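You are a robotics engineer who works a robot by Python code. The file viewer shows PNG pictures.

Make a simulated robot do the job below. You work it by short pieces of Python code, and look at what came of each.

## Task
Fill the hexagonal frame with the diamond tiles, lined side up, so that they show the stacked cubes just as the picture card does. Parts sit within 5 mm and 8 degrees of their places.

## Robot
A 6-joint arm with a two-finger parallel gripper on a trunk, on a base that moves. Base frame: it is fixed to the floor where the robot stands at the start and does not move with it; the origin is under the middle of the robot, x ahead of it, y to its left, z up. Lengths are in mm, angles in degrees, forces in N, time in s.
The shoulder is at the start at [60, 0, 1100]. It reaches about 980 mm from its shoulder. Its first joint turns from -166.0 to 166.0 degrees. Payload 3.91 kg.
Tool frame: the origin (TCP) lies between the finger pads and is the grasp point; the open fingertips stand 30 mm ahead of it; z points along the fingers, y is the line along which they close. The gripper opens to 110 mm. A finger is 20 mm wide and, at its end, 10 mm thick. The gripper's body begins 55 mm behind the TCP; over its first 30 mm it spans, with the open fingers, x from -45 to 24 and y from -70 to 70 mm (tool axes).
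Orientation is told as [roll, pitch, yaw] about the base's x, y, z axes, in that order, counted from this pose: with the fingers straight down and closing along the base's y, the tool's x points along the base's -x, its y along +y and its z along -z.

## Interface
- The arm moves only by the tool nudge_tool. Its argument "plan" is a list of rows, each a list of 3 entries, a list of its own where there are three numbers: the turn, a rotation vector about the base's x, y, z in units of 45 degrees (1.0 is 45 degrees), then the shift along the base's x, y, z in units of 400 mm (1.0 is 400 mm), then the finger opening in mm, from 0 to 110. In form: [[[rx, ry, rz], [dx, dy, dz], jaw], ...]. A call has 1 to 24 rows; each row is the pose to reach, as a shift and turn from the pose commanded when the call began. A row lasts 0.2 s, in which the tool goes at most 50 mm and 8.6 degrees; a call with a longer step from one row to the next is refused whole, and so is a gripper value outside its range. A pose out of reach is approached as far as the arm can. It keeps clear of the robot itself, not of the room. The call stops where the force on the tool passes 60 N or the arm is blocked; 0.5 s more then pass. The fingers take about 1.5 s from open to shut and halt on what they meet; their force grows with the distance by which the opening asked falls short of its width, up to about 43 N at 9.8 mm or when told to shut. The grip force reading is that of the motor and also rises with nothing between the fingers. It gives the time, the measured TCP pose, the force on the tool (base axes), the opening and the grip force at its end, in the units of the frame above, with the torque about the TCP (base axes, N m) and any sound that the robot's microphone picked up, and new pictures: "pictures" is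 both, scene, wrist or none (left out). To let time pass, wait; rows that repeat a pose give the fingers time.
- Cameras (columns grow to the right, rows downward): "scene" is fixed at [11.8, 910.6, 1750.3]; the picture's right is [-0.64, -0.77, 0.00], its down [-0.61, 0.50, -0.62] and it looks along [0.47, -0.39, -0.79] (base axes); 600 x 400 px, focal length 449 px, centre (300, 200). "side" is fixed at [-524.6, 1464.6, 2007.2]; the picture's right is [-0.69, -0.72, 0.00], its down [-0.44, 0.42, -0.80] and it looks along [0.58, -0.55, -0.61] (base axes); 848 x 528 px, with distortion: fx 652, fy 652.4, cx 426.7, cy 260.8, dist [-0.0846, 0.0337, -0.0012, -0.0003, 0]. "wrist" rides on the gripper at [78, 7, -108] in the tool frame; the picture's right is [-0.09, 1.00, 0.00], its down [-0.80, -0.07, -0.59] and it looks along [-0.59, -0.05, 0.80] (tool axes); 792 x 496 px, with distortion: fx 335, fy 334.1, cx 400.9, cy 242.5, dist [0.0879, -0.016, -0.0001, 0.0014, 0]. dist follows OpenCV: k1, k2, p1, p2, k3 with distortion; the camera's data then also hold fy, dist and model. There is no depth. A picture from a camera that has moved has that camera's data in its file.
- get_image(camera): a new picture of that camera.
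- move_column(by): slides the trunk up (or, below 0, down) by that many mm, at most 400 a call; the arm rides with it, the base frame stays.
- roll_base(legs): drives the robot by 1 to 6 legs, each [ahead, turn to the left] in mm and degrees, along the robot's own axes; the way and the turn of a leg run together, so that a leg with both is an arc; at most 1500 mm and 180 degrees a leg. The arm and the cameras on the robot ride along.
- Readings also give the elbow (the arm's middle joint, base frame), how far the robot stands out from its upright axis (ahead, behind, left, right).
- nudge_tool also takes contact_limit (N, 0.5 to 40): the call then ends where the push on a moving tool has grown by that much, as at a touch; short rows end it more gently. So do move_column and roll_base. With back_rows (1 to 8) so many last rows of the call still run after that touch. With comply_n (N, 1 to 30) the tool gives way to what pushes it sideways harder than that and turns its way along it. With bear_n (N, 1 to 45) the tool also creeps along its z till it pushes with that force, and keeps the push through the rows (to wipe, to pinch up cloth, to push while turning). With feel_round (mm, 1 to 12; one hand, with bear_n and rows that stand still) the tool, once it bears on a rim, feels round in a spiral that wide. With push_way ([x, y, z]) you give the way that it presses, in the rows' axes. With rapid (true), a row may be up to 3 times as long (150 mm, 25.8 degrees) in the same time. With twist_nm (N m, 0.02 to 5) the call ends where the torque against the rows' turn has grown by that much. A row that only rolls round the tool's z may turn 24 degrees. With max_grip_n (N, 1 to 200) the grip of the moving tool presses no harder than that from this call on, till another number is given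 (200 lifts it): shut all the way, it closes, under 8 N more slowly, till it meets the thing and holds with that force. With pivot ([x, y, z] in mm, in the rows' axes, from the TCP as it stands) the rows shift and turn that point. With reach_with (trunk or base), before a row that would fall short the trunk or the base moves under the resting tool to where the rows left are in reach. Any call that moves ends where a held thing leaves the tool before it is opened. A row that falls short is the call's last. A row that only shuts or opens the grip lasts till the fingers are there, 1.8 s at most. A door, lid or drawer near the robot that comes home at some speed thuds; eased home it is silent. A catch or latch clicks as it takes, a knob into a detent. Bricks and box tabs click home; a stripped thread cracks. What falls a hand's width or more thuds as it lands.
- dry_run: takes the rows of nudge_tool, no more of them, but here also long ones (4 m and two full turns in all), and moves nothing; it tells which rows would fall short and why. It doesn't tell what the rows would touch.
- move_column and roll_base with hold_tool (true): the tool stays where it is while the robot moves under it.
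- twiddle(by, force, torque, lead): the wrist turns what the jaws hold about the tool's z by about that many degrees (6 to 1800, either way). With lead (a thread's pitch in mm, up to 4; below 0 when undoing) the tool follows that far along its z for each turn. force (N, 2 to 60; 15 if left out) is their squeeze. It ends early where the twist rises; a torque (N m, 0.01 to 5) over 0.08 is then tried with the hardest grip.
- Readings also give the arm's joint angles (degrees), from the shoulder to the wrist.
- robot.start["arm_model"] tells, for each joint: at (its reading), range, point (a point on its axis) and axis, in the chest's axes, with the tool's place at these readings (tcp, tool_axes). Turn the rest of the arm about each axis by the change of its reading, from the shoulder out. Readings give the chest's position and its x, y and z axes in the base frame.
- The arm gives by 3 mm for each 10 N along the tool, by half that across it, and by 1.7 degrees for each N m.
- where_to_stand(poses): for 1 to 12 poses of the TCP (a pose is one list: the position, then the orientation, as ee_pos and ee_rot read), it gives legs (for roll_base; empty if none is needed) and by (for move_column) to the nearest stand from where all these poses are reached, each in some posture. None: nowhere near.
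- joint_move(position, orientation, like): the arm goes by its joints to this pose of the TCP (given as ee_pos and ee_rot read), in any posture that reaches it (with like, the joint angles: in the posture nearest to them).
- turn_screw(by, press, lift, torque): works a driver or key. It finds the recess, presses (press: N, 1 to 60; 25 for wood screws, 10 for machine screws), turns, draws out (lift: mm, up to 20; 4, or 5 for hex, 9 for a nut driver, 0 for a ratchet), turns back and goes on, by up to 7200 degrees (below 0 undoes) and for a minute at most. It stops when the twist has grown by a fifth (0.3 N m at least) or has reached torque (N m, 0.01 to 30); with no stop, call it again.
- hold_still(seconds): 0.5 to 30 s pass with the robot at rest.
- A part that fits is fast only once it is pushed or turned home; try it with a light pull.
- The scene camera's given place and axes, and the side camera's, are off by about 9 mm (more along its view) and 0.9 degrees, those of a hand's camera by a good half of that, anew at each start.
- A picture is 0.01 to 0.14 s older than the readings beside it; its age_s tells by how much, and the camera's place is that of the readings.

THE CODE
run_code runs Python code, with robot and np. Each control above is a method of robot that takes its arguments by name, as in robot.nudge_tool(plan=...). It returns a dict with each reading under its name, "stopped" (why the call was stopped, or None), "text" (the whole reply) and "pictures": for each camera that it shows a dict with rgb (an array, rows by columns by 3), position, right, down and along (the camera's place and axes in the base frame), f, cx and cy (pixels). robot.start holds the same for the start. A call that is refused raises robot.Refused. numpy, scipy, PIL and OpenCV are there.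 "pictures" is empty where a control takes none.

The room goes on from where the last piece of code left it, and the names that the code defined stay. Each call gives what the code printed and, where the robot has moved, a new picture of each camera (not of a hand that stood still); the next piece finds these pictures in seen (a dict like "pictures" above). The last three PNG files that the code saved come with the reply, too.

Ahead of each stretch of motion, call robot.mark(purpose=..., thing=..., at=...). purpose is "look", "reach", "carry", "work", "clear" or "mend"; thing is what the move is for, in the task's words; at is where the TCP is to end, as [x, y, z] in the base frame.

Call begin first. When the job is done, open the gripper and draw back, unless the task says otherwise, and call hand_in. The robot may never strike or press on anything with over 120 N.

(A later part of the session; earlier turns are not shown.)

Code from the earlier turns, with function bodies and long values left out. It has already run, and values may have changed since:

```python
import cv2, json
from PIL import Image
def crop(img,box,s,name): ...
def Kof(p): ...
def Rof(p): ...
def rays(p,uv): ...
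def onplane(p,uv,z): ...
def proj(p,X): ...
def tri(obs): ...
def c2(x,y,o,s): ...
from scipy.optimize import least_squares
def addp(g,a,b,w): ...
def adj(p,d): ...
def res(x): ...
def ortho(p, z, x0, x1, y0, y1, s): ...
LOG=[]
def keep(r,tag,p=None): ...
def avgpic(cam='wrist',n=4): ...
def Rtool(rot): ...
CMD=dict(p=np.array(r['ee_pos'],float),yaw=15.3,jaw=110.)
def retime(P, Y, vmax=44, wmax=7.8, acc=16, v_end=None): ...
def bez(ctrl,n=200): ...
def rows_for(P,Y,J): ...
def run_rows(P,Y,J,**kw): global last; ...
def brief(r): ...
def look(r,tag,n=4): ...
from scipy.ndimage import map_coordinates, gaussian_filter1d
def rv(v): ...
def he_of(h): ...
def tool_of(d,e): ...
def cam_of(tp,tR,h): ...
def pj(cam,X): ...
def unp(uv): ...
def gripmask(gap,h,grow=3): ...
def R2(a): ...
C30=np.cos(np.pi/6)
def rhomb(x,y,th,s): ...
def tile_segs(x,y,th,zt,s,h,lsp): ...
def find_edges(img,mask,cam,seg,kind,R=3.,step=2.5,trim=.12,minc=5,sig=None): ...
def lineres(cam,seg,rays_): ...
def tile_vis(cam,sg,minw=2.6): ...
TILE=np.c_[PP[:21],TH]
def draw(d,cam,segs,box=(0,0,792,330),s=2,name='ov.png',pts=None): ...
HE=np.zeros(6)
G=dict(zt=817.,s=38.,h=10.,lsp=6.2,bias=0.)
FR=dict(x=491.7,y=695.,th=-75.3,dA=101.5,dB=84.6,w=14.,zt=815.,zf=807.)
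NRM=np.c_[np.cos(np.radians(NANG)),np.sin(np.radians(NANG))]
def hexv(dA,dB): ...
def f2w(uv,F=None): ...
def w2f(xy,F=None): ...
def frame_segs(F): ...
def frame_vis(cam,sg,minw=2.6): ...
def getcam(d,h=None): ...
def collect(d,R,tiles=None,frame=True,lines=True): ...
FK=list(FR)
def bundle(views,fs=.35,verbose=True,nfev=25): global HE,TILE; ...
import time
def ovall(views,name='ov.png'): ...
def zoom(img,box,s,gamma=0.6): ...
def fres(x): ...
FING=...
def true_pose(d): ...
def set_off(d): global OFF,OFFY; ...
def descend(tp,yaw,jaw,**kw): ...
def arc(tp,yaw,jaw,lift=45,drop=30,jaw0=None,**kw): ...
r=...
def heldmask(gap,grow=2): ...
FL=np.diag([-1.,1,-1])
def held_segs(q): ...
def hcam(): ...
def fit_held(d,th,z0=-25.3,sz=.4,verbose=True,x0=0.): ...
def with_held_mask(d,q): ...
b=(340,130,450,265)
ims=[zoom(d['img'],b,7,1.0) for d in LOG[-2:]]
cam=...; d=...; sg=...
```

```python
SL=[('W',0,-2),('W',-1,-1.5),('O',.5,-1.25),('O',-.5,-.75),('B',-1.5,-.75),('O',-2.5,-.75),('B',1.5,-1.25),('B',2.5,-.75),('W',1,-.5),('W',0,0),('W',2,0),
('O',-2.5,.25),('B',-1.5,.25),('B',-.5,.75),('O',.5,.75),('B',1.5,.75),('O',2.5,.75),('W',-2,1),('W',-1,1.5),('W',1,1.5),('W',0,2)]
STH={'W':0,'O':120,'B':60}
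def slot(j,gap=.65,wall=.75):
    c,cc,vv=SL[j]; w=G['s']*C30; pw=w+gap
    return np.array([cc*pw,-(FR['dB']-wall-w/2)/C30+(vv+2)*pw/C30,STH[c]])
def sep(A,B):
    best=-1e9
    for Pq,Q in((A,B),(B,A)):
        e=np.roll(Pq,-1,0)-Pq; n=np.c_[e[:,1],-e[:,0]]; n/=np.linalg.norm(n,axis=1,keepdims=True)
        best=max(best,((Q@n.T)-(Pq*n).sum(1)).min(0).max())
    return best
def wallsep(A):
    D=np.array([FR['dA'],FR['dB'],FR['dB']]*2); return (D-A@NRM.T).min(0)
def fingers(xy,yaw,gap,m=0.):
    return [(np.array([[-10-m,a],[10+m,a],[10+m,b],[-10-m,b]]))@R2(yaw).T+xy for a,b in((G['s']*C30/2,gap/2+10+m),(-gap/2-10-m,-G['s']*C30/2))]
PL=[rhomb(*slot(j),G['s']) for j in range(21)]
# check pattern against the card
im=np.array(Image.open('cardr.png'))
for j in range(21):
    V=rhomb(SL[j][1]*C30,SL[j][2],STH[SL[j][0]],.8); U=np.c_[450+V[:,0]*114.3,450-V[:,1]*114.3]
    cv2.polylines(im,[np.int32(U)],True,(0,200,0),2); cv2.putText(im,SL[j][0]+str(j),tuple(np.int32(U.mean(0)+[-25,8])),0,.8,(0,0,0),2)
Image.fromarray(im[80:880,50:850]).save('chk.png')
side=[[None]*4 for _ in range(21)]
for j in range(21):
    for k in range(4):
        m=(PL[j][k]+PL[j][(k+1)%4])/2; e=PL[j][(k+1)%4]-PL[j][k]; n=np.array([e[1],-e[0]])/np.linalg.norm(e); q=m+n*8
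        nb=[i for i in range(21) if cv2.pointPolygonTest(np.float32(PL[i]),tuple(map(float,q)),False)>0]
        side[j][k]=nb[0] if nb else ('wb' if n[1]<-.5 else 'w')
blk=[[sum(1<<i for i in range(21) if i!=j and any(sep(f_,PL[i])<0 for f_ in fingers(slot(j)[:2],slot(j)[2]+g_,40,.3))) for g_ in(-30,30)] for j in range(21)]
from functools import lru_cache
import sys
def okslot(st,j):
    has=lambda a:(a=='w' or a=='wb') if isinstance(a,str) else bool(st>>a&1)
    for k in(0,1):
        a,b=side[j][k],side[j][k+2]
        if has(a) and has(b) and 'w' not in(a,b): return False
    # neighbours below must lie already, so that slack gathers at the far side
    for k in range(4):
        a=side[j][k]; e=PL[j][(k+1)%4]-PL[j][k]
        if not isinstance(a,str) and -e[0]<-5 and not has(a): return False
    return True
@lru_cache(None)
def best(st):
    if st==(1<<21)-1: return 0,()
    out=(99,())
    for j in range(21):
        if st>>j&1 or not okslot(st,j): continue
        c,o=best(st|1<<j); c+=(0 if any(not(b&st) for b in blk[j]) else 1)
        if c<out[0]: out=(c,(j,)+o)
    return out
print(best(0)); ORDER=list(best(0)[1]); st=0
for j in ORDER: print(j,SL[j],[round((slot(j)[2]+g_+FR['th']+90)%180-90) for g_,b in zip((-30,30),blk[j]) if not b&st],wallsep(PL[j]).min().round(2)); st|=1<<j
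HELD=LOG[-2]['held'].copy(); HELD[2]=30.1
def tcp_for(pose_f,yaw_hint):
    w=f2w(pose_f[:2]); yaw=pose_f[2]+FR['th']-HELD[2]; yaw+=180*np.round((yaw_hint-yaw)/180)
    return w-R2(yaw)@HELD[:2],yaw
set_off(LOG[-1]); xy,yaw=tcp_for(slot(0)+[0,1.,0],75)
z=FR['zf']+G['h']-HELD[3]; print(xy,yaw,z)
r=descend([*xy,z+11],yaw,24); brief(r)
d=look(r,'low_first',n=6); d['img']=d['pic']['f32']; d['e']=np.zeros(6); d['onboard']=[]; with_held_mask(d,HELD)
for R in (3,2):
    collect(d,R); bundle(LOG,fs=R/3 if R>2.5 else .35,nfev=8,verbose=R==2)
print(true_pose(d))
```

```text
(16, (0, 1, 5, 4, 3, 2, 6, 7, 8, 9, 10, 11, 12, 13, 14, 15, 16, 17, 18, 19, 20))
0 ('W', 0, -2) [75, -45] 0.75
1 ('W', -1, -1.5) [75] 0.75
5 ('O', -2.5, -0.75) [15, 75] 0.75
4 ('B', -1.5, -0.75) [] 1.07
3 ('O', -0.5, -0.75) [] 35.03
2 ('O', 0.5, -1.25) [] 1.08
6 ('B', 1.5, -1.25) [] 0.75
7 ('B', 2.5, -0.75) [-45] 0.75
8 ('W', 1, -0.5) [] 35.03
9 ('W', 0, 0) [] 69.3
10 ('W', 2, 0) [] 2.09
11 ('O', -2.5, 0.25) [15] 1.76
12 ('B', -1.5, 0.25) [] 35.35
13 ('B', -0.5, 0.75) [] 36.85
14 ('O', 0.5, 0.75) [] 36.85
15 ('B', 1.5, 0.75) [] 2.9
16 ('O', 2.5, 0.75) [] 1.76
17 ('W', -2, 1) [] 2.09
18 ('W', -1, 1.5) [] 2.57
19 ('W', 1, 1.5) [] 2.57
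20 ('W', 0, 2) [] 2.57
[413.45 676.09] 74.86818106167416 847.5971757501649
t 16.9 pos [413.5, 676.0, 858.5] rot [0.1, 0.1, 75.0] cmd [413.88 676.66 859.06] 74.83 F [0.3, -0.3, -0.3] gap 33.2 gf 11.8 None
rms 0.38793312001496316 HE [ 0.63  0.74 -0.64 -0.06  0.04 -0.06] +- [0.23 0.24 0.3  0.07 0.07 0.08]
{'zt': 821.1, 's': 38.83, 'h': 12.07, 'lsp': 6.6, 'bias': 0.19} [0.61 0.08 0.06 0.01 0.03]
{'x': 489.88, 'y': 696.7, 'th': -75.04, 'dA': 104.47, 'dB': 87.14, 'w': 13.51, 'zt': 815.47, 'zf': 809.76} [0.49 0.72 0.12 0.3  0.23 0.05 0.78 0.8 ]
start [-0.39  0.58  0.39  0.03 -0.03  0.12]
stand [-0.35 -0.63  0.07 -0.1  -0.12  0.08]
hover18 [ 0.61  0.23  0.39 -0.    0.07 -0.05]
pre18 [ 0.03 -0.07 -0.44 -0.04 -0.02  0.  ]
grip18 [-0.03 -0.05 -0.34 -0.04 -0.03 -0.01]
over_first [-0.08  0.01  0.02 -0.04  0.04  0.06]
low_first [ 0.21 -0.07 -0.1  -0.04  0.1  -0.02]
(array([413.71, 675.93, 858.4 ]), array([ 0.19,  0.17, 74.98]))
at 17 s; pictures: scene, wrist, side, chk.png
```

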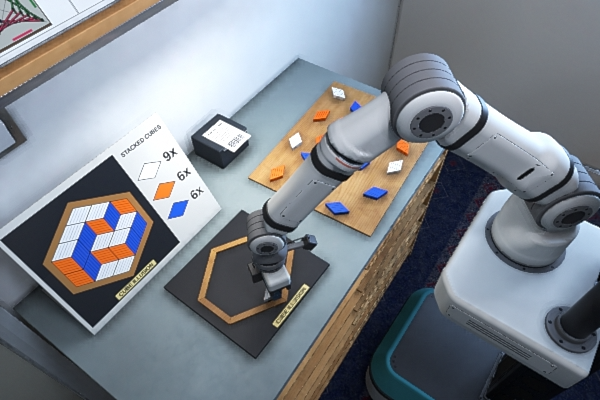

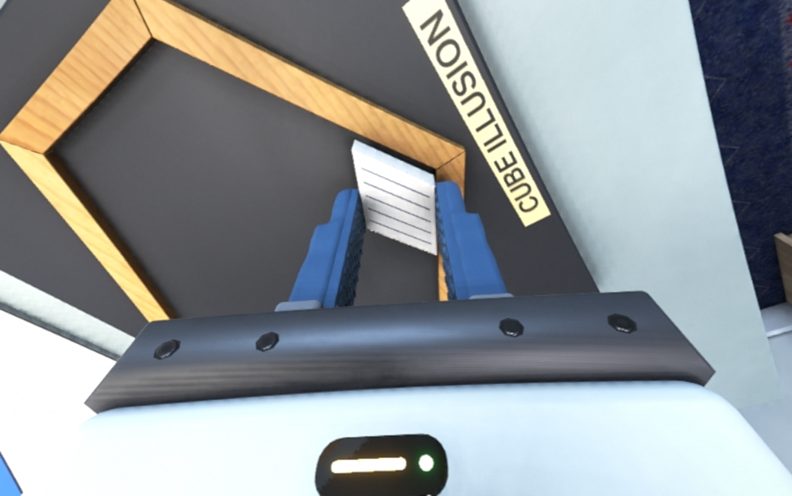

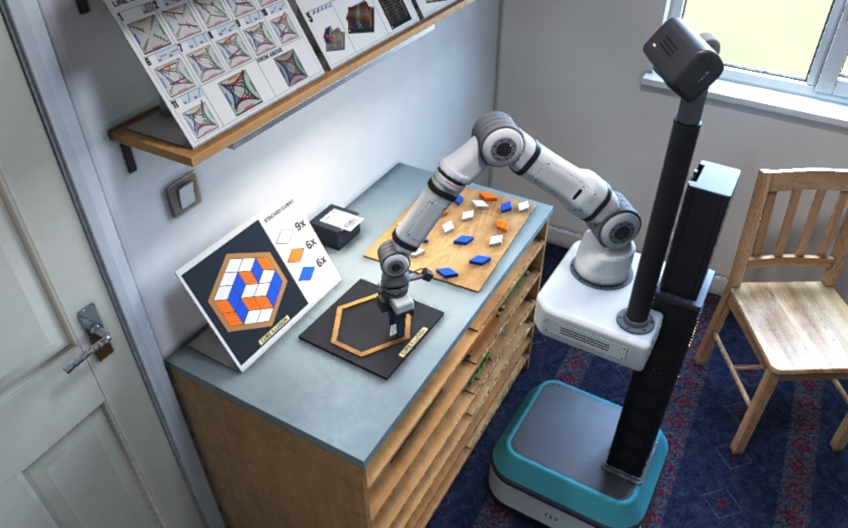

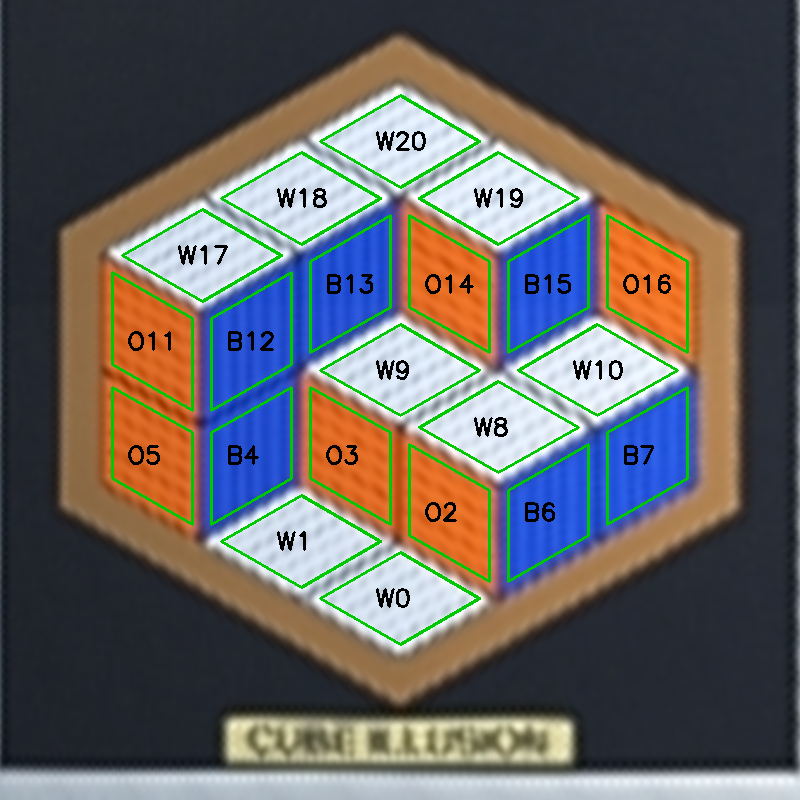

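```python
set_off(LOG[-1])
def held_in_frame(d,q=None):
    q=HELD if q is None else q
    tp,tR=tool_of(d,d['e']); Rh=tR@FL
    c=tp+Rh@(np.array([q[0],q[1],q[3]-G['h']/2])); ax=Rh@np.r_[R2(q[2])[:,0],0]
    return np.r_[w2f(c[:2]),np.degrees(np.arctan2(ax[1],ax[0]))-FR['th']], c[2]-G['h']/2-FR['zf']
def lower(d,entry,final,hb,jaw=24,**kw):
    # entry, final: tile poses in the frame; hb: height of the tile's underside over the floor at the end
    cur,h0=held_in_frame(d); Rf=R2(FR['th'])
    dth=(final[2]-cur[2]+90)%180-90
    e=CMD['p']+np.r_[Rf@(entry[:2]-cur[:2]),0]; f_=CMD['p']+np.r_[Rf@(final[:2]-cur[:2]),hb-h0]
    dz=hb-h0
    P=[e+[0,0,dz*.12],e+[0,0,dz*.45],e+[0,0,dz*.8],(e+f_)/2*[1,1,0]+[0,0,f_[2]-dz*.04],f_]
    return run_rows(P,[CMD['yaw']+dth]*len(P),[jaw]*len(P),**kw)
print(held_in_frame(LOG[-1]),slot(0))
r=lower(LOG[-1],slot(0)+[0,.8,0],slot(0),0.); brief(r)
d=look(r,'down_first',n=6); d['img']=d['pic']['f32']; d['e']=np.zeros(6); d['onboard']=[]; with_held_mask(d,HELD)
for R in (3,2):
    collect(d,R); bundle(LOG,fs=R/3 if R>2.5 else .35,nfev=8,verbose=R==2)
print(true_pose(d),held_in_frame(d),slot(0)); fit_held(d,30)
Image.fromarray(zoom(d['img'],(300,110,520,280),6,.8)).save('f.png')
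```

```text
(array([  0.56, -79.1 , 180.12]), np.float64(11.092881022624852)) [  0.   -80.34   0.  ]
t 18.1 pos [413.2, 676.7, 850.2] rot [0.0, 0.1, 75.0] cmd [412.54 676.88 847.97] 74.71 F [3.3, -0.7, 6.0] gap 33.2 gf 12.2 None
rms 0.3786441945038439 HE [ 0.62  0.71 -0.65 -0.08  0.05 -0.05] +- [0.23 0.23 0.3  0.06 0.07 0.08]
{'zt': 821.11, 's': 38.84, 'h': 12.07, 'lsp': 6.6, 'bias': 0.19} [0.61 0.08 0.06 0.01 0.03]
{'x': 490.03, 'y': 696.93, 'th': -75.05, 'dA': 104.59, 'dB': 87.19, 'w': 13.49, 'zt': 815.41, 'zf': 809.65} [0.44 0.62 0.11 0.27 0.21 0.04 0.69 0.7 ]
start [-0.42  0.59  0.37  0.01 -0.03  0.12]
stand [-0.31 -0.62  0.12 -0.11 -0.12  0.08]
hover18 [ 0.65  0.25  0.41 -0.02  0.07 -0.06]
pre18 [ 0.06 -0.05 -0.42 -0.05 -0.02 -0.  ]
grip18 [ 0.01 -0.03 -0.32 -0.05 -0.04 -0.01]
over_first [ 0.04  0.14  0.12 -0.01  0.05  0.06]
low_first [ 0.33  0.09 -0.02 -0.03  0.11 -0.02]
down_first [-0.36 -0.36 -0.26 -0.03  0.08 -0.01]
(array([412.84, 676.34, 849.94]), array([ 0.07,  0.15, 74.99])) (array([  0.18, -79.97, 180.14]), np.float64(2.7461263916352436)) [  0.  -80.4   0. ]
held [ -0.37  -0.05  29.86 -25.13   0.27   0.34] +- [0.16 0.05 0.14 0.3  0.36 0.34] {0: 0.21, 1: 1.27, 5: -0.02, 2: 0.2, 3: -0.09, 8: 0.07, 9: 0.05, 10: 0.07, 11: 0.08, 12: 0.08}
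at 18 s; pictures: scene, wrist, side, f.png
```

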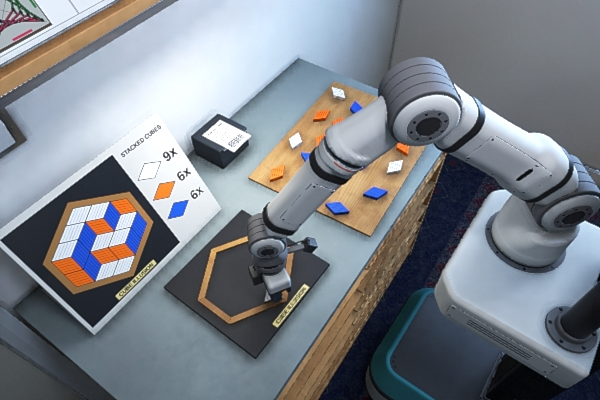

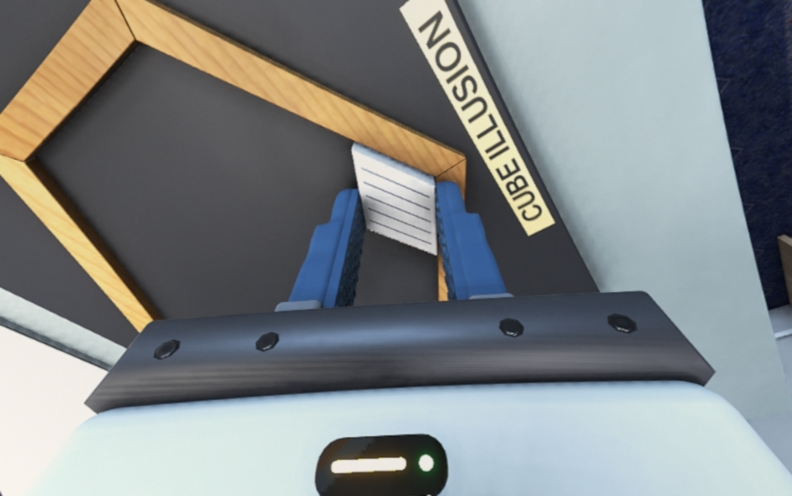

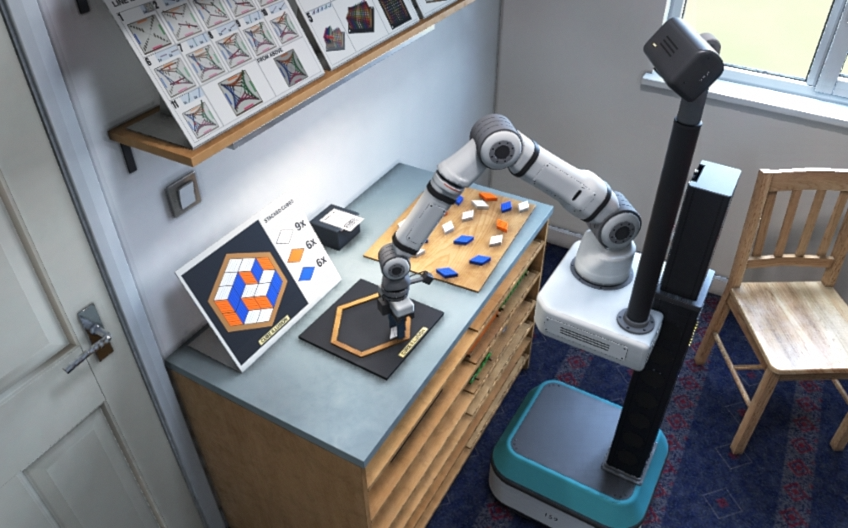

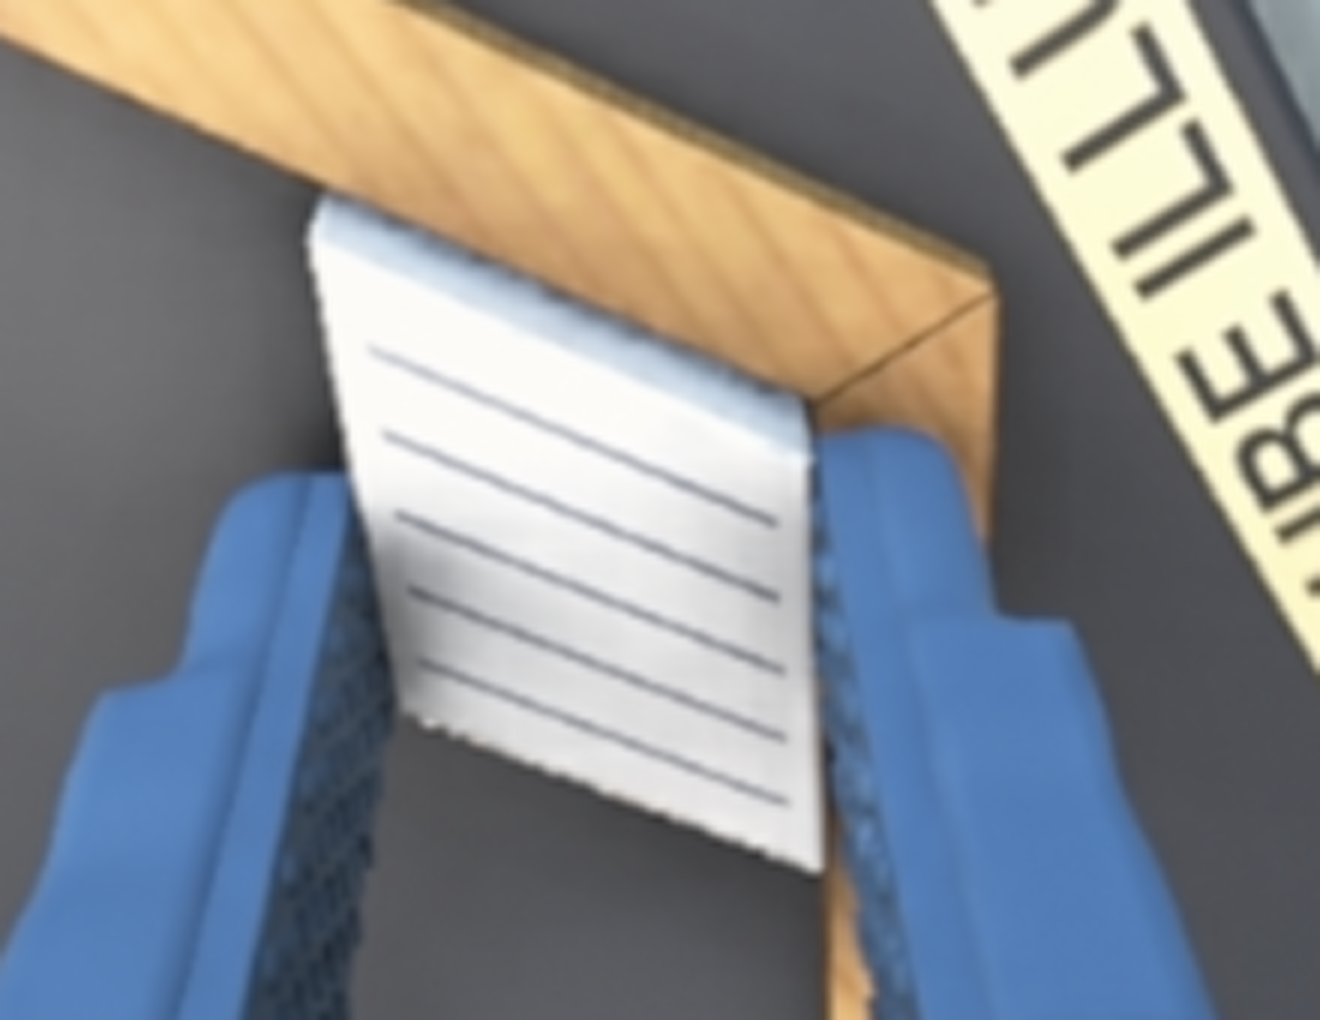

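```python
print(r['text'])
d=LOG[5]; print(d['tag'])
ims=[]
for d,b in ((LOG[5],(90,110,230,320)),(LOG[7],(330,60,470,270))):
    im=zoom(d['img'],b,5.5,.5)
    for zf,col in((809.65,(0,255,0)),(812.35,(255,0,0))):
        F=dict(FR); F['zf']=zf
        for sg in frame_segs(F)[[7,8,23]]:
            X=sg[0]+np.linspace(0,1,12)[:,None]*(sg[1]-sg[0])
            for u in (pj(getcam(d),X)-b[:2]+.5)*5.5-.5: cv2.circle(im,tuple(np.int32(u*16)),28,col,-1,cv2.LINE_AA,4)
    ims.append(im)
Image.fromarray(np.hstack(ims)).save('f.png')
# profiles across walls, in terms of height
for d,k in ((LOG[5],1),(LOG[5],2),(LOG[7],17),(LOG[1],1),(LOG[1],17)):
    sg=frame_segs(FR)[k]; out=[]
    for dz in np.arange(1,-8.1,-.5):
        X=sg[0]+np.linspace(.1,.35,20)[:,None]*(sg[1]-sg[0]) if k!=2 else sg[0]+np.linspace(.8,.95,20)[:,None]*(sg[1]-sg[0])
        u=pj(getcam(d),X+[0,0,dz]).astype(np.float32)
        c=cv2.remap(d['img'],u[None,:,0],u[None,:,1],cv2.INTER_CUBIC)[0].mean(0); out.append((c[0],c[2]))
    print(d['tag'],k); print(np.int32(np.array(out).T))
```

```text
time_s: 18.1
ee_pos: [413.2, 676.7, 850.2]
ee_rot: [0.0, 0.1, 75.0]
ft_force: [3.3, -0.7, 6.0]
ft_torque: [-0.1, -0.13, 0.05]
finger_gap: 33.2
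gripper_force: 12.2
joint angles: [-42.5, 46.7, 0.0, 100.6, -0.1, 32.8, -17.1]
elbow: [291.7, 480.2, 1346.8]
joints allow a turn about the tool's z of: [190.0, -150.0]
trunk travel left (down, up): [-525.0, 85.0]
robot x, y, heading: [61.4, 198.5, 15.2]
stands out: [525.0, 260.0, 430.0, 263.0]
chest position: [63.1, 195.3, 1100.5]
chest axes: [[0.9643, 0.2647, 0.0], [-0.2647, 0.9643, 0.0002], [0.0, -0.0002, 1.0]]
over_first
over_first 1
[[232 199 151 103  67  50  46  45  44  43  41  40  39  39  40  42  43  45  47]
 [117  97  66  34  15   9  13  17  18  19  19  21  24  28  33  38  42  45  48]]
over_first 2
[[240 225 192 150 119 103  99  98  98  96  94  91  85  75  64  57  54  54  55]
 [124 120  99  72  52  46  47  51  52  53  54  55  55  52  49  48  50  53  56]]
down_first 17
[[215 201 182 162 145 132 124 120 117 115 111 104  94  83  73  65  60  57  56]
 [115 107  94  81  70  63  61  62  65  68  68  67  63  57  53  50  49  50  52]]
stand 1
[[206 195 188 178 166 155 147 136 124 117 109  99  91  86  80  74  71  67  64]
 [114 107 102  95  87  80  75  67  60  56  51  46  42  40  37  35  35  34  34]]
stand 17
[[229 214 194 175 156 138 123 115 111 108 105 101  94  87  79  71  66  63  62]
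 [125 116 102  88  74  63  55  54  56  59  62  63  63  61  58  56  56  57  59]]
at 18 s; pictures: f.png
```

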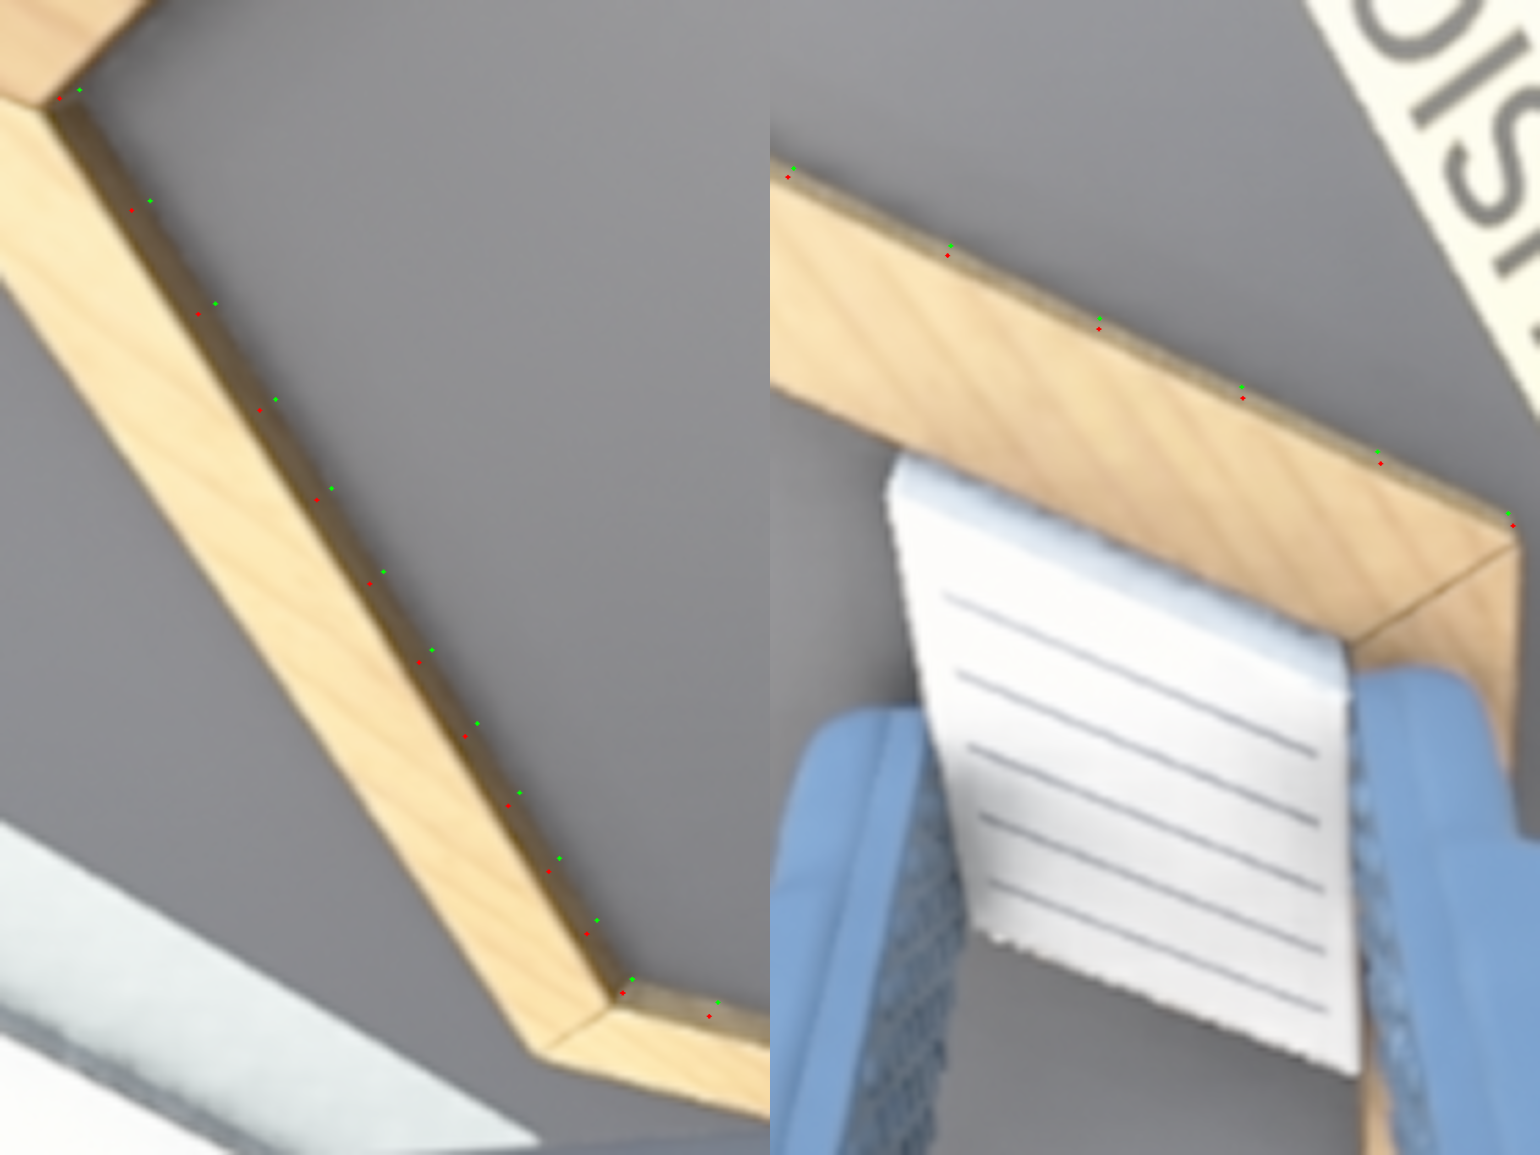

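```python
robot.mark(purpose='clear',thing='white diamond tile',at=[413,676,850])
p=CMD['p']+[0.3,0,2.3]
r=run_rows([p,p],[CMD['yaw']]*2,[24,42]); brief(r)
d=look(r,'rel_first',n=6); d['img']=d['pic']['f32']; d['e']=np.zeros(6); d['onboard']=[]; with_held_mask(d,HELD)
collect(d,3); bundle(LOG,fs=1,nfev=8,verbose=False); collect(d,2); bundle(LOG,nfev=40)
d['gap']=r['finger_gap']; fit_held(d,30,sz=3)
print(true_pose(d))
Image.fromarray(zoom(d['img'],(300,110,520,280),6,.8)).save('f.png')
```

```text
t 18.8 pos [413.1, 676.8, 849.7] rot [-0.2, 0.1, 75.0] cmd [412.84 676.88 850.27] 74.71 F [0.5, -0.6, 0.3] gap 42.3 gf 0.1 None
rms 0.3698283782908899 HE [ 0.59  0.67 -0.67 -0.1   0.06 -0.04] +- [0.22 0.22 0.3  0.06 0.06 0.08]
{'zt': 821.11, 's': 38.84, 'h': 12.07, 'lsp': 6.6, 'bias': 0.19} [0.61 0.08 0.06 0.01 0.03]
{'x': 490.17, 'y': 697.01, 'th': -75.07, 'dA': 104.62, 'dB': 87.21, 'w': 13.49, 'zt': 815.36, 'zf': 809.57} [0.41 0.56 0.1  0.26 0.2  0.04 0.64 0.66]
start [-0.45  0.6   0.35 -0.   -0.04  0.12]
stand [-0.27 -0.62  0.13 -0.13 -0.13  0.07]
hover18 [ 0.68  0.24  0.42 -0.04  0.06 -0.06]
pre18 [ 0.09 -0.05 -0.42 -0.07 -0.03 -0.01]
grip18 [ 0.04 -0.03 -0.31 -0.07 -0.04 -0.02]
over_first [ 0.16  0.19  0.13 -0.    0.04  0.05]
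low_first [ 0.45  0.15 -0.02 -0.03  0.1  -0.03]
down_first [-0.24 -0.29 -0.25 -0.02  0.07 -0.02]
rel_first [-0.47 -0.2  -0.03 -0.03  0.15  0.01]
held [ -0.01  -0.11  29.91 -25.32   0.11  -0.02] +- [0.18 0.05 0.18 0.31 0.39 0.35] {0: 0.08, 1: 1.25, 5: 0.24, 2: 0.15, 3: -0.13, 8: 0.02, 9: 0.05, 10: 0.08, 11: 0.1, 12: 0.12}
(array([412.63, 676.6 , 849.67]), array([-0.06,  0.17, 75.01]))
at 19 s; pictures: scene, wrist, side, f.png
```

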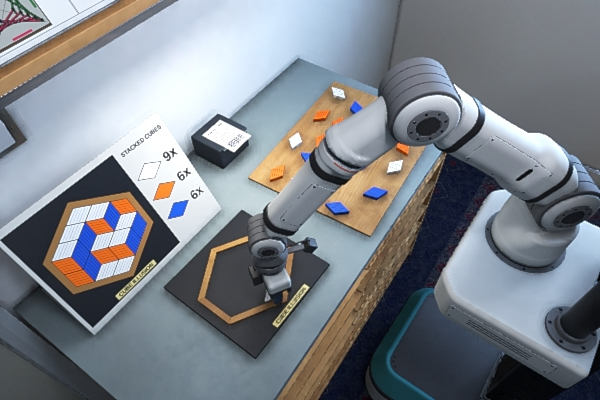

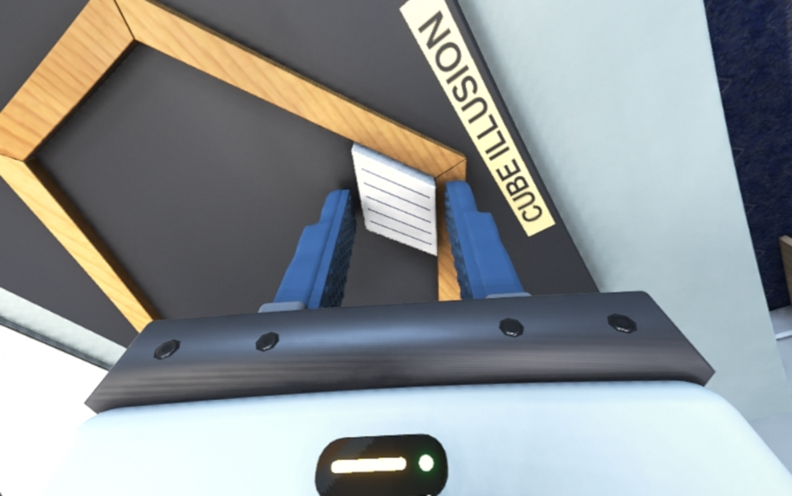

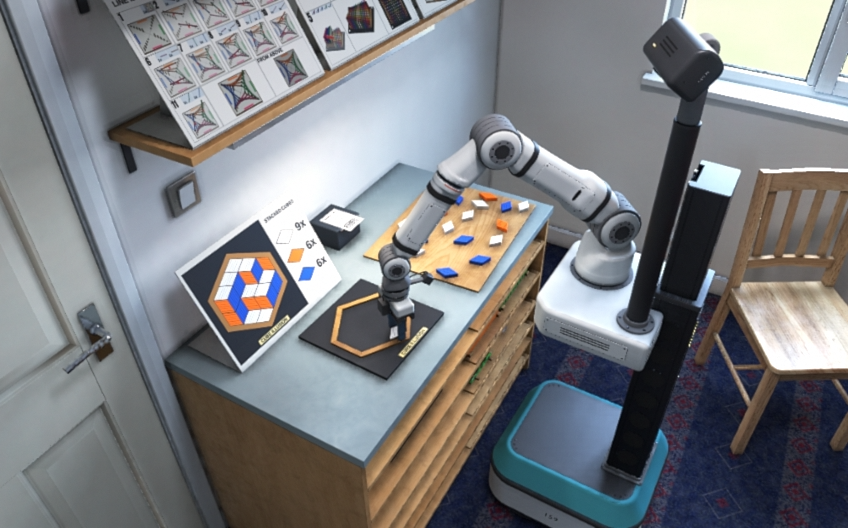

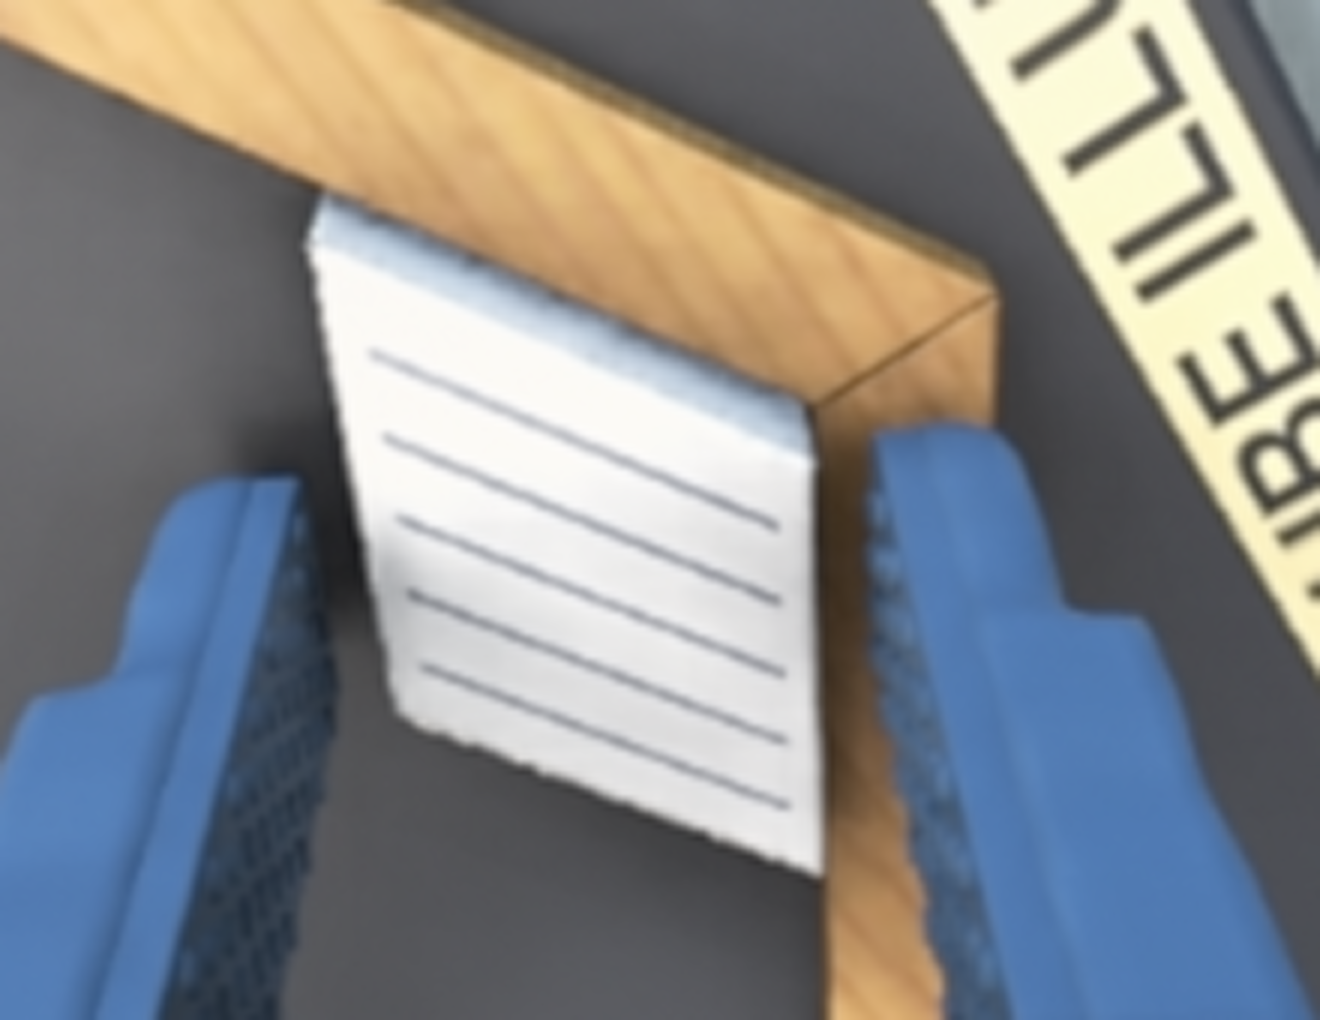

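```python
OBJ={i:TILE[i].copy() for i in range(21)}
G['zp']=824.35
ONB=[i for i in range(21) if i!=18]; PLACED=[]
def osegs(i,pose=None,g=None):
    g=g or G; return tile_segs(*(OBJ[i] if pose is None else pose),g['zt'] if i<100 else g['zp'],g['s'],g['h'],g['lsp'])
def hullmask(cam,sg):
    X=sg[:8].reshape(-1,3); c=(X-cam[0])@cam[1].T; m=np.zeros((496,792),np.uint8)
    if (c[:,2]>15).all(): cv2.fillConvexPoly(m,cv2.convexHull(np.int32(np.round(pj(cam,X)))),1)
    return m
def dil(m,k): return cv2.dilate(m,np.ones((2*k+1,)*2,np.uint8))
def line_ends(img,mask,cam,sg,k):
    # both ends of an engraved line, as pixels
    a,b=sg[k]; ax=(b-a)/np.linalg.norm(b-a); nb=np.array([-ax[1],ax[0],0]); mid=(a+b)/2; out=[]
    if ((sg[k]-cam[0])@cam[1][2]<20).any(): return out
    for sgn in(-1,1):
        t=np.arange(11,18.3,.1); X=mid+sgn*t[:,None]*ax
        U=[pj(cam,X+nb*o).astype(np.float32) for o in(0,-1.5,1.5)]
        if U[0].min()<6 or U[0][:,0].max()>785 or U[0][:,1].max()>320 or mask[np.int32(U[0][:,1]),np.int32(U[0][:,0])].any(): continue
        if np.linalg.norm(U[1][0]-U[2][0])<3.2: continue
        v=[cv2.remap(img,u[None,:,0],u[None,:,1],cv2.INTER_CUBIC)[0].sum(1) for u in U]
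        U1=[pj(cam,X+sgn*0*ax+ (sg[10,0]-sg[9,0])/np.linalg.norm(sg[10,0]-sg[9,0])*o).astype(np.float32) for o in(-1.8,1.8)]
        v=[v[0]]+[cv2.remap(img,u[None,:,0],u[None,:,1],cv2.INTER_CUBIC)[0].sum(1) for u in U1]
        dk=gaussian_filter1d((v[1]+v[2])/2-v[0],2); lv=np.median(dk[:25])
        if lv<25: continue
        i=np.argmax(dk<lv/2)
        if i<25: continue
        out.append((sgn,pj(cam,mid+sgn*(t[i-1]+.1*(dk[i-1]-lv/2)/(dk[i-1]-dk[i]))*ax)[0]))
    return out
G['le']=16.3
def osegs(i,pose=None,g=None):
    g=g or G; p=OBJ[i] if pose is None else pose; z=g['zt'] if i<100 else g['zp']
    out=np.zeros((15,2,3)); out[:13]=tile_segs(*p,z,g['s'],g['h'],g['lsp'])
    a=R2(p[2]+30)[:,0]; b=R2(p[2]-30)[:,0]
    for n,sgn in((13,-1),(14,1)):
        c=p[:2]+sgn*a*g['le']; out[n,:,:2]=[c-b*14,c+b*14]; out[n,:,2]=z
    return out
def collect2(d,R,lines=True,only=None):
    cam=getcam(d); mask=d['mask'] if 'mask' in d else gripmask(d['gap'],HE); ob=[]
    ids=[i for i in list(d['onboard'])+list(d.get('placed',[])) if only is None or i in only]
    hm={i:hullmask(cam,osegs(i)) for i in d.get('placed',[])}
    for i in ids:
        sg=osegs(i); c=(sg[10].mean(0)-cam[0])@cam[1].T
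        if c[2]<30 or np.hypot(c[0],c[1])/c[2]>1.5: continue
        m2=mask
        if i>=100:
            oth=np.zeros_like(mask)
            for j in hm:
                if j!=i: oth|=hm[j]
        for k,kind,wpx in tile_vis(cam,sg):
            if kind=='line' and not lines: continue
            if i>=100 and k<8:
                # skip edges that lie against a neighbour, and lower edges along a wall
                mid=sg[k%4].mean(0)[:2]; e=sg[k%4,1,:2]-sg[k%4,0,:2]; q=mid+np.array([e[1],-e[0]])/np.linalg.norm(e)*8
                if any(cv2.pointPolygonTest(np.float32(rhomb(*OBJ[j],G['s'])),tuple(map(float,q)),False)>0 for j in hm if j!=i): continue
                if k>=4 and wallsep(w2f(q)[None]).min()<0: continue
                m2=mask|dil(oth,2) if k>=4 else mask
            else: m2=mask
            u=find_edges(d['img'],m2,cam,sg[k],kind,R=min(R,max(1.5,wpx*.5)) if wpx!=9 else R,minc=4 if kind=='step' else 2)
            if len(u)>=2: ob.append((i,k,unp(u),u))
        if lines and R<=2.5:
            E=[e for k in range(8,13) for e in line_ends(d['img'],mask,cam,sg,k)]
            for n,sgn in((13,-1),(14,1)):
                u=np.array([e[1] for e in E if e[0]==sgn])
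                if len(u): ob.append((i,n,unp(u),u))
    if only is None and d['pos'][1]>480 or d['tag']=='stand':
        sg=frame_segs(FR); fm=mask.copy()
        for j in hm: fm|=dil(hm[j],4)
        for k,kind,wpx in frame_vis(cam,sg):
            u=find_edges(d['img'],fm,cam,sg[k],kind,R=min(R,max(1.5,wpx*.5)) if wpx!=9 else R,trim=.06,step=3)
            if len(u)>=3: ob.append((-1,k,unp(u),u))
    d['ob']=ob
G['fb']=0.
def pack(d):
    ob=d['ob']; I=np.concatenate([np.full(len(o[2]),o[0]) for o in ob]); Kk=np.concatenate([np.full(len(o[2]),o[1]) for o in ob])
    W=np.concatenate([np.full(len(o[2]),min(1,np.sqrt((8 if o[0]>=0 else 14)/len(o[2])))) for o in ob])
    W=W*np.where(I>=0,np.where(Kk<4,.6,np.where(Kk<8,.35,np.where(Kk<13,1.3,.8))),np.where((Kk//6)%2==1,.35,1))
    ids=sorted(set(I[I>=0].tolist())); ix=np.array([ids.index(i) if i>=0 else len(ids) for i in I])
    return I,Kk,np.concatenate([o[2] for o in ob]),W,ids,ix
def vres(d,pk,he,e,g,F,dT=np.zeros(3),A=None):
    I,Kk,ry,W,ids,ix=pk
    if A is None:
        A=np.zeros((len(ids)+1,24,2,3))
        for n,i in enumerate(ids): A[n,:15]=osegs(i,OBJ[i]+dT,g)
        A[-1]=frame_segs(F)
    return lineres(cam_of(*tool_of(d,e),he),A[ix,Kk],ry)-g['bias']*((I>=0)&(Kk<4))-g['fb']*((I<0)&((Kk//6)%2==0)),A
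def ba(views,gk=(),fk=(),he=False,fs=.3,iters=5,oprior=None,extra=(),verbose=False,fix=()):
    global HE
    pks=[pack(d) for d in views]; ids=sorted(set(i for p in pks for i in p[4])-set(fix))
    names=([('he',k) for k in range(6)] if he else [])+[('g',k) for k in gk]+[('f',k) for k in fk]+[('o',i,k) for i in ids for k in range(3)]+[('v',v,k) for v in range(len(views)) for k in range(6)]
    ix={n:i for i,n in enumerate(names)}; N=len(names); O0={i:(oprior[i] if oprior and i in oprior else (OBJ[i].copy(),(4,4,6))) for i in ids}
    for it in range(iters):
        Hm=np.zeros((N,N)); b=np.zeros(N); chi=0
        def prior(n,val,sg):
            nonlocal chi
            if n in ix: Hm[ix[n],ix[n]]+=1/sg**2; b[ix[n]]+=val/sg**2; chi+=(val/sg)**2
        for v,(d,pk) in enumerate(zip(views,pks)):
            r0,A=vres(d,pk,HE,d['e'],G,FR); cols=[];J=[]; ep=1e-3; E6=np.eye(6)*ep
            for k in range(6):
                cols.append(ix[('v',v,k)]); J.append(vres(d,pk,HE,d['e']+E6[k],G,FR,A=A)[0]-r0)
                if he: cols.append(ix[('he',k)]); J.append(vres(d,pk,HE+E6[k],d['e'],G,FR,A=A)[0]-r0)
            for k in gk: cols.append(ix[('g',k)]); J.append(vres(d,pk,HE,d['e'],{**G,k:G[k]+ep},FR)[0]-r0)
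            if (pk[0]<0).any():
                for k in fk:
                    A2=A.copy(); A2[-1]=frame_segs({**FR,k:FR[k]+ep}); cols.append(ix[('f',k)]); J.append(vres(d,pk,HE,d['e'],G,FR,A=A2)[0]-r0)
            for k in range(3):
                dr=vres(d,pk,HE,d['e'],G,FR,dT=E6[k,:3])[0]-r0
                for i in pk[4]:
                    if i in O0: cols.append(ix[('o',i,k)]); J.append(dr*(pk[0]==i))
            J=np.array(J).T/ep; w=pk[3]**2/fs**2/(1+(r0/fs)**2/2)
            Hm[np.ix_(cols,cols)]+=J.T@(J*w[:,None]); b[cols]+=J.T@(w*r0); chi+=(pk[3]**2*2*np.log1p((r0/fs)**2/2)).sum(); d['res']=r0
            for k in range(6): prior(('v',v,k),d['e'][k],d.get('sp',.5) if k<3 else .1)
        for i in ids:
            for k in range(3): prior(('o',i,k),OBJ[i][k]-O0[i][0][k],O0[i][1][k])
        for k in gk: prior(('g',k),0,10)
        for k in fk: prior(('f',k),0,10)
        prior(('g','fb'),G['fb'],.3)
        for n,val,sg in extra: prior(n,(G if n[0]=='g' else FR)[n[1]]-val,sg)
        if he:
            for k in range(6): prior(('he',k),HE[k],3.5 if k<3 else .35)
            for X,uv,sg in FING:
                r0=(pj(he_of(HE),X)[0]-uv)/sg; J=np.array([(pj(he_of(HE+E6[k]),X)[0]-uv)/sg-r0 for k in range(6)]).T/ep
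                Hm[:6,:6]+=J.T@J; b[:6]+=J.T@r0; chi+=r0@r0
        dx=-np.linalg.solve(Hm,b)
        for n,x in zip(names,dx):
            if n[0]=='he': HE[n[1]]+=x
            elif n[0]=='g': G[n[1]]+=x
            elif n[0]=='f': FR[n[1]]+=x
            elif n[0]=='o': OBJ[n[1]][n[2]]+=x
            else: views[n[1]]['e'][n[2]]+=x
    sd_=dict(zip(names,np.sqrt(np.diag(np.linalg.inv(Hm)))))
    if verbose:
        print('chi',round(chi,1),'HE',HE); print(' '.join(f"{k}={G[k]:.2f}({sd_[('g',k)]:.2f})" for k in gk)); print(' '.join(f"{k}={FR[k]:.2f}({sd_[('f',k)]:.2f})" for k in fk))
        if verbose>1:
            for d in views: print(d['tag'],d['e'])
    return sd_
for d in LOG[:4]: d['onboard']=list(range(21))
d=LOG[-1]; tp,tR=tool_of(d,d['e']); c=tp+tR@FL@np.r_[d['held'][:2],d['held'][3]]
OBJ[100]=np.array([c[0],c[1],true_pose(d)[1][2]+d['held'][2]]); PLACED=[100]; d['placed']=[100]; d.pop('mask')
for d in LOG: collect2(d,2)
GK2=['zt','s','h','lsp','bias','le','fb','zp']
t0=time.time(); sd_=ba(LOG,GK2,FK,True,iters=8,verbose=2); print(time.time()-t0)
print('without the far view'); sd_=ba([d for d in LOG if d['tag']!='stand'],GK2,FK,True,iters=8,verbose=1)
print('floor tied'); sd_=ba(LOG,GK2,FK,True,iters=8,verbose=2,extra=[(('f','zf'),812.3,.1)])
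print(OBJ[17],[sd_[('o',17,k)] for k in range(3)])
```

```text
chi 685.6 HE [ 0.65  0.66 -0.67 -0.09  0.04 -0.06]
zt=821.20(0.46) s=38.88(0.07) h=12.16(0.08) lsp=6.60(0.01) bias=0.16(0.03) le=16.44(0.03) fb=0.29(0.03) zp=824.31(0.52)
x=490.02(0.31) y=696.89(0.42) th=-75.04(0.07) dA=104.59(0.19) dB=87.24(0.14) w=13.21(0.04) zt=815.67(0.52) zf=809.65(0.53)
start [-0.43  0.52  0.27  0.02 -0.04  0.11]
stand [-0.16 -0.62  0.22 -0.11 -0.09  0.05]
hover18 [ 0.67  0.32  0.45 -0.03  0.08 -0.08]
pre18 [ 0.04 -0.05 -0.4  -0.03 -0.05 -0.02]
grip18 [ 0.   -0.   -0.32 -0.06 -0.05 -0.03]
over_first [ 0.11  0.21  0.19 -0.01  0.03  0.05]
low_first [ 0.42  0.14  0.03 -0.02  0.08 -0.02]
down_first [-0.26 -0.3  -0.22 -0.01  0.04 -0.02]
rel_first [-0.37 -0.25 -0.23 -0.01  0.08  0.01]
2.655008554458618
without the far view
chi 531.4 HE [ 0.59  0.61 -0.63 -0.1   0.05 -0.07]
zt=821.19(0.48) s=38.86(0.09) h=12.18(0.08) lsp=6.60(0.01) bias=0.16(0.05) le=16.44(0.03) fb=0.34(0.05) zp=824.50(0.56)
x=488.92(1.48) y=695.91(1.34) th=-75.04(0.10) dA=103.43(1.44) dB=86.29(1.20) w=13.03(0.19) zt=817.43(2.18) zf=811.39(2.27)
floor tied
chi 708.7 HE [ 1.07  0.83 -1.62 -0.07  0.06 -0.03]
zt=822.04(0.43) s=38.90(0.07) h=12.16(0.08) lsp=6.60(0.01) bias=0.16(0.03) le=16.45(0.03) fb=0.29(0.03) zp=825.68(0.44)
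x=489.33(0.28) y=695.49(0.30) th=-75.09(0.07) dA=103.98(0.14) dB=86.76(0.11) w=13.14(0.04) zt=818.10(0.13) zf=812.21(0.10)
start [-0.57  0.59  0.41  0.05 -0.03  0.12]
stand [-0.04 -0.15  0.37 -0.09 -0.05  0.06]
hover18 [ 0.67  0.57  0.43 -0.01  0.08 -0.07]
pre18 [ 0.02  0.18 -0.44 -0.02 -0.05 -0.  ]
grip18 [-0.02  0.23 -0.36 -0.04 -0.05 -0.02]
over_first [ 0.1  -0.11  0.55 -0.02  0.01  0.03]
low_first [ 0.44 -0.18  0.58 -0.03  0.07 -0.04]
down_first [-0.21 -0.63  0.37 -0.02  0.02 -0.04]
rel_first [-0.28 -0.6   0.26 -0.01  0.05 -0.  ]
[636.77 407.09  59.26] [np.float64(0.3766511014987739), np.float64(0.3536259393874685), np.float64(0.4698544371974366)]
at 19 s; pictures: none, as the robot has not moved
```

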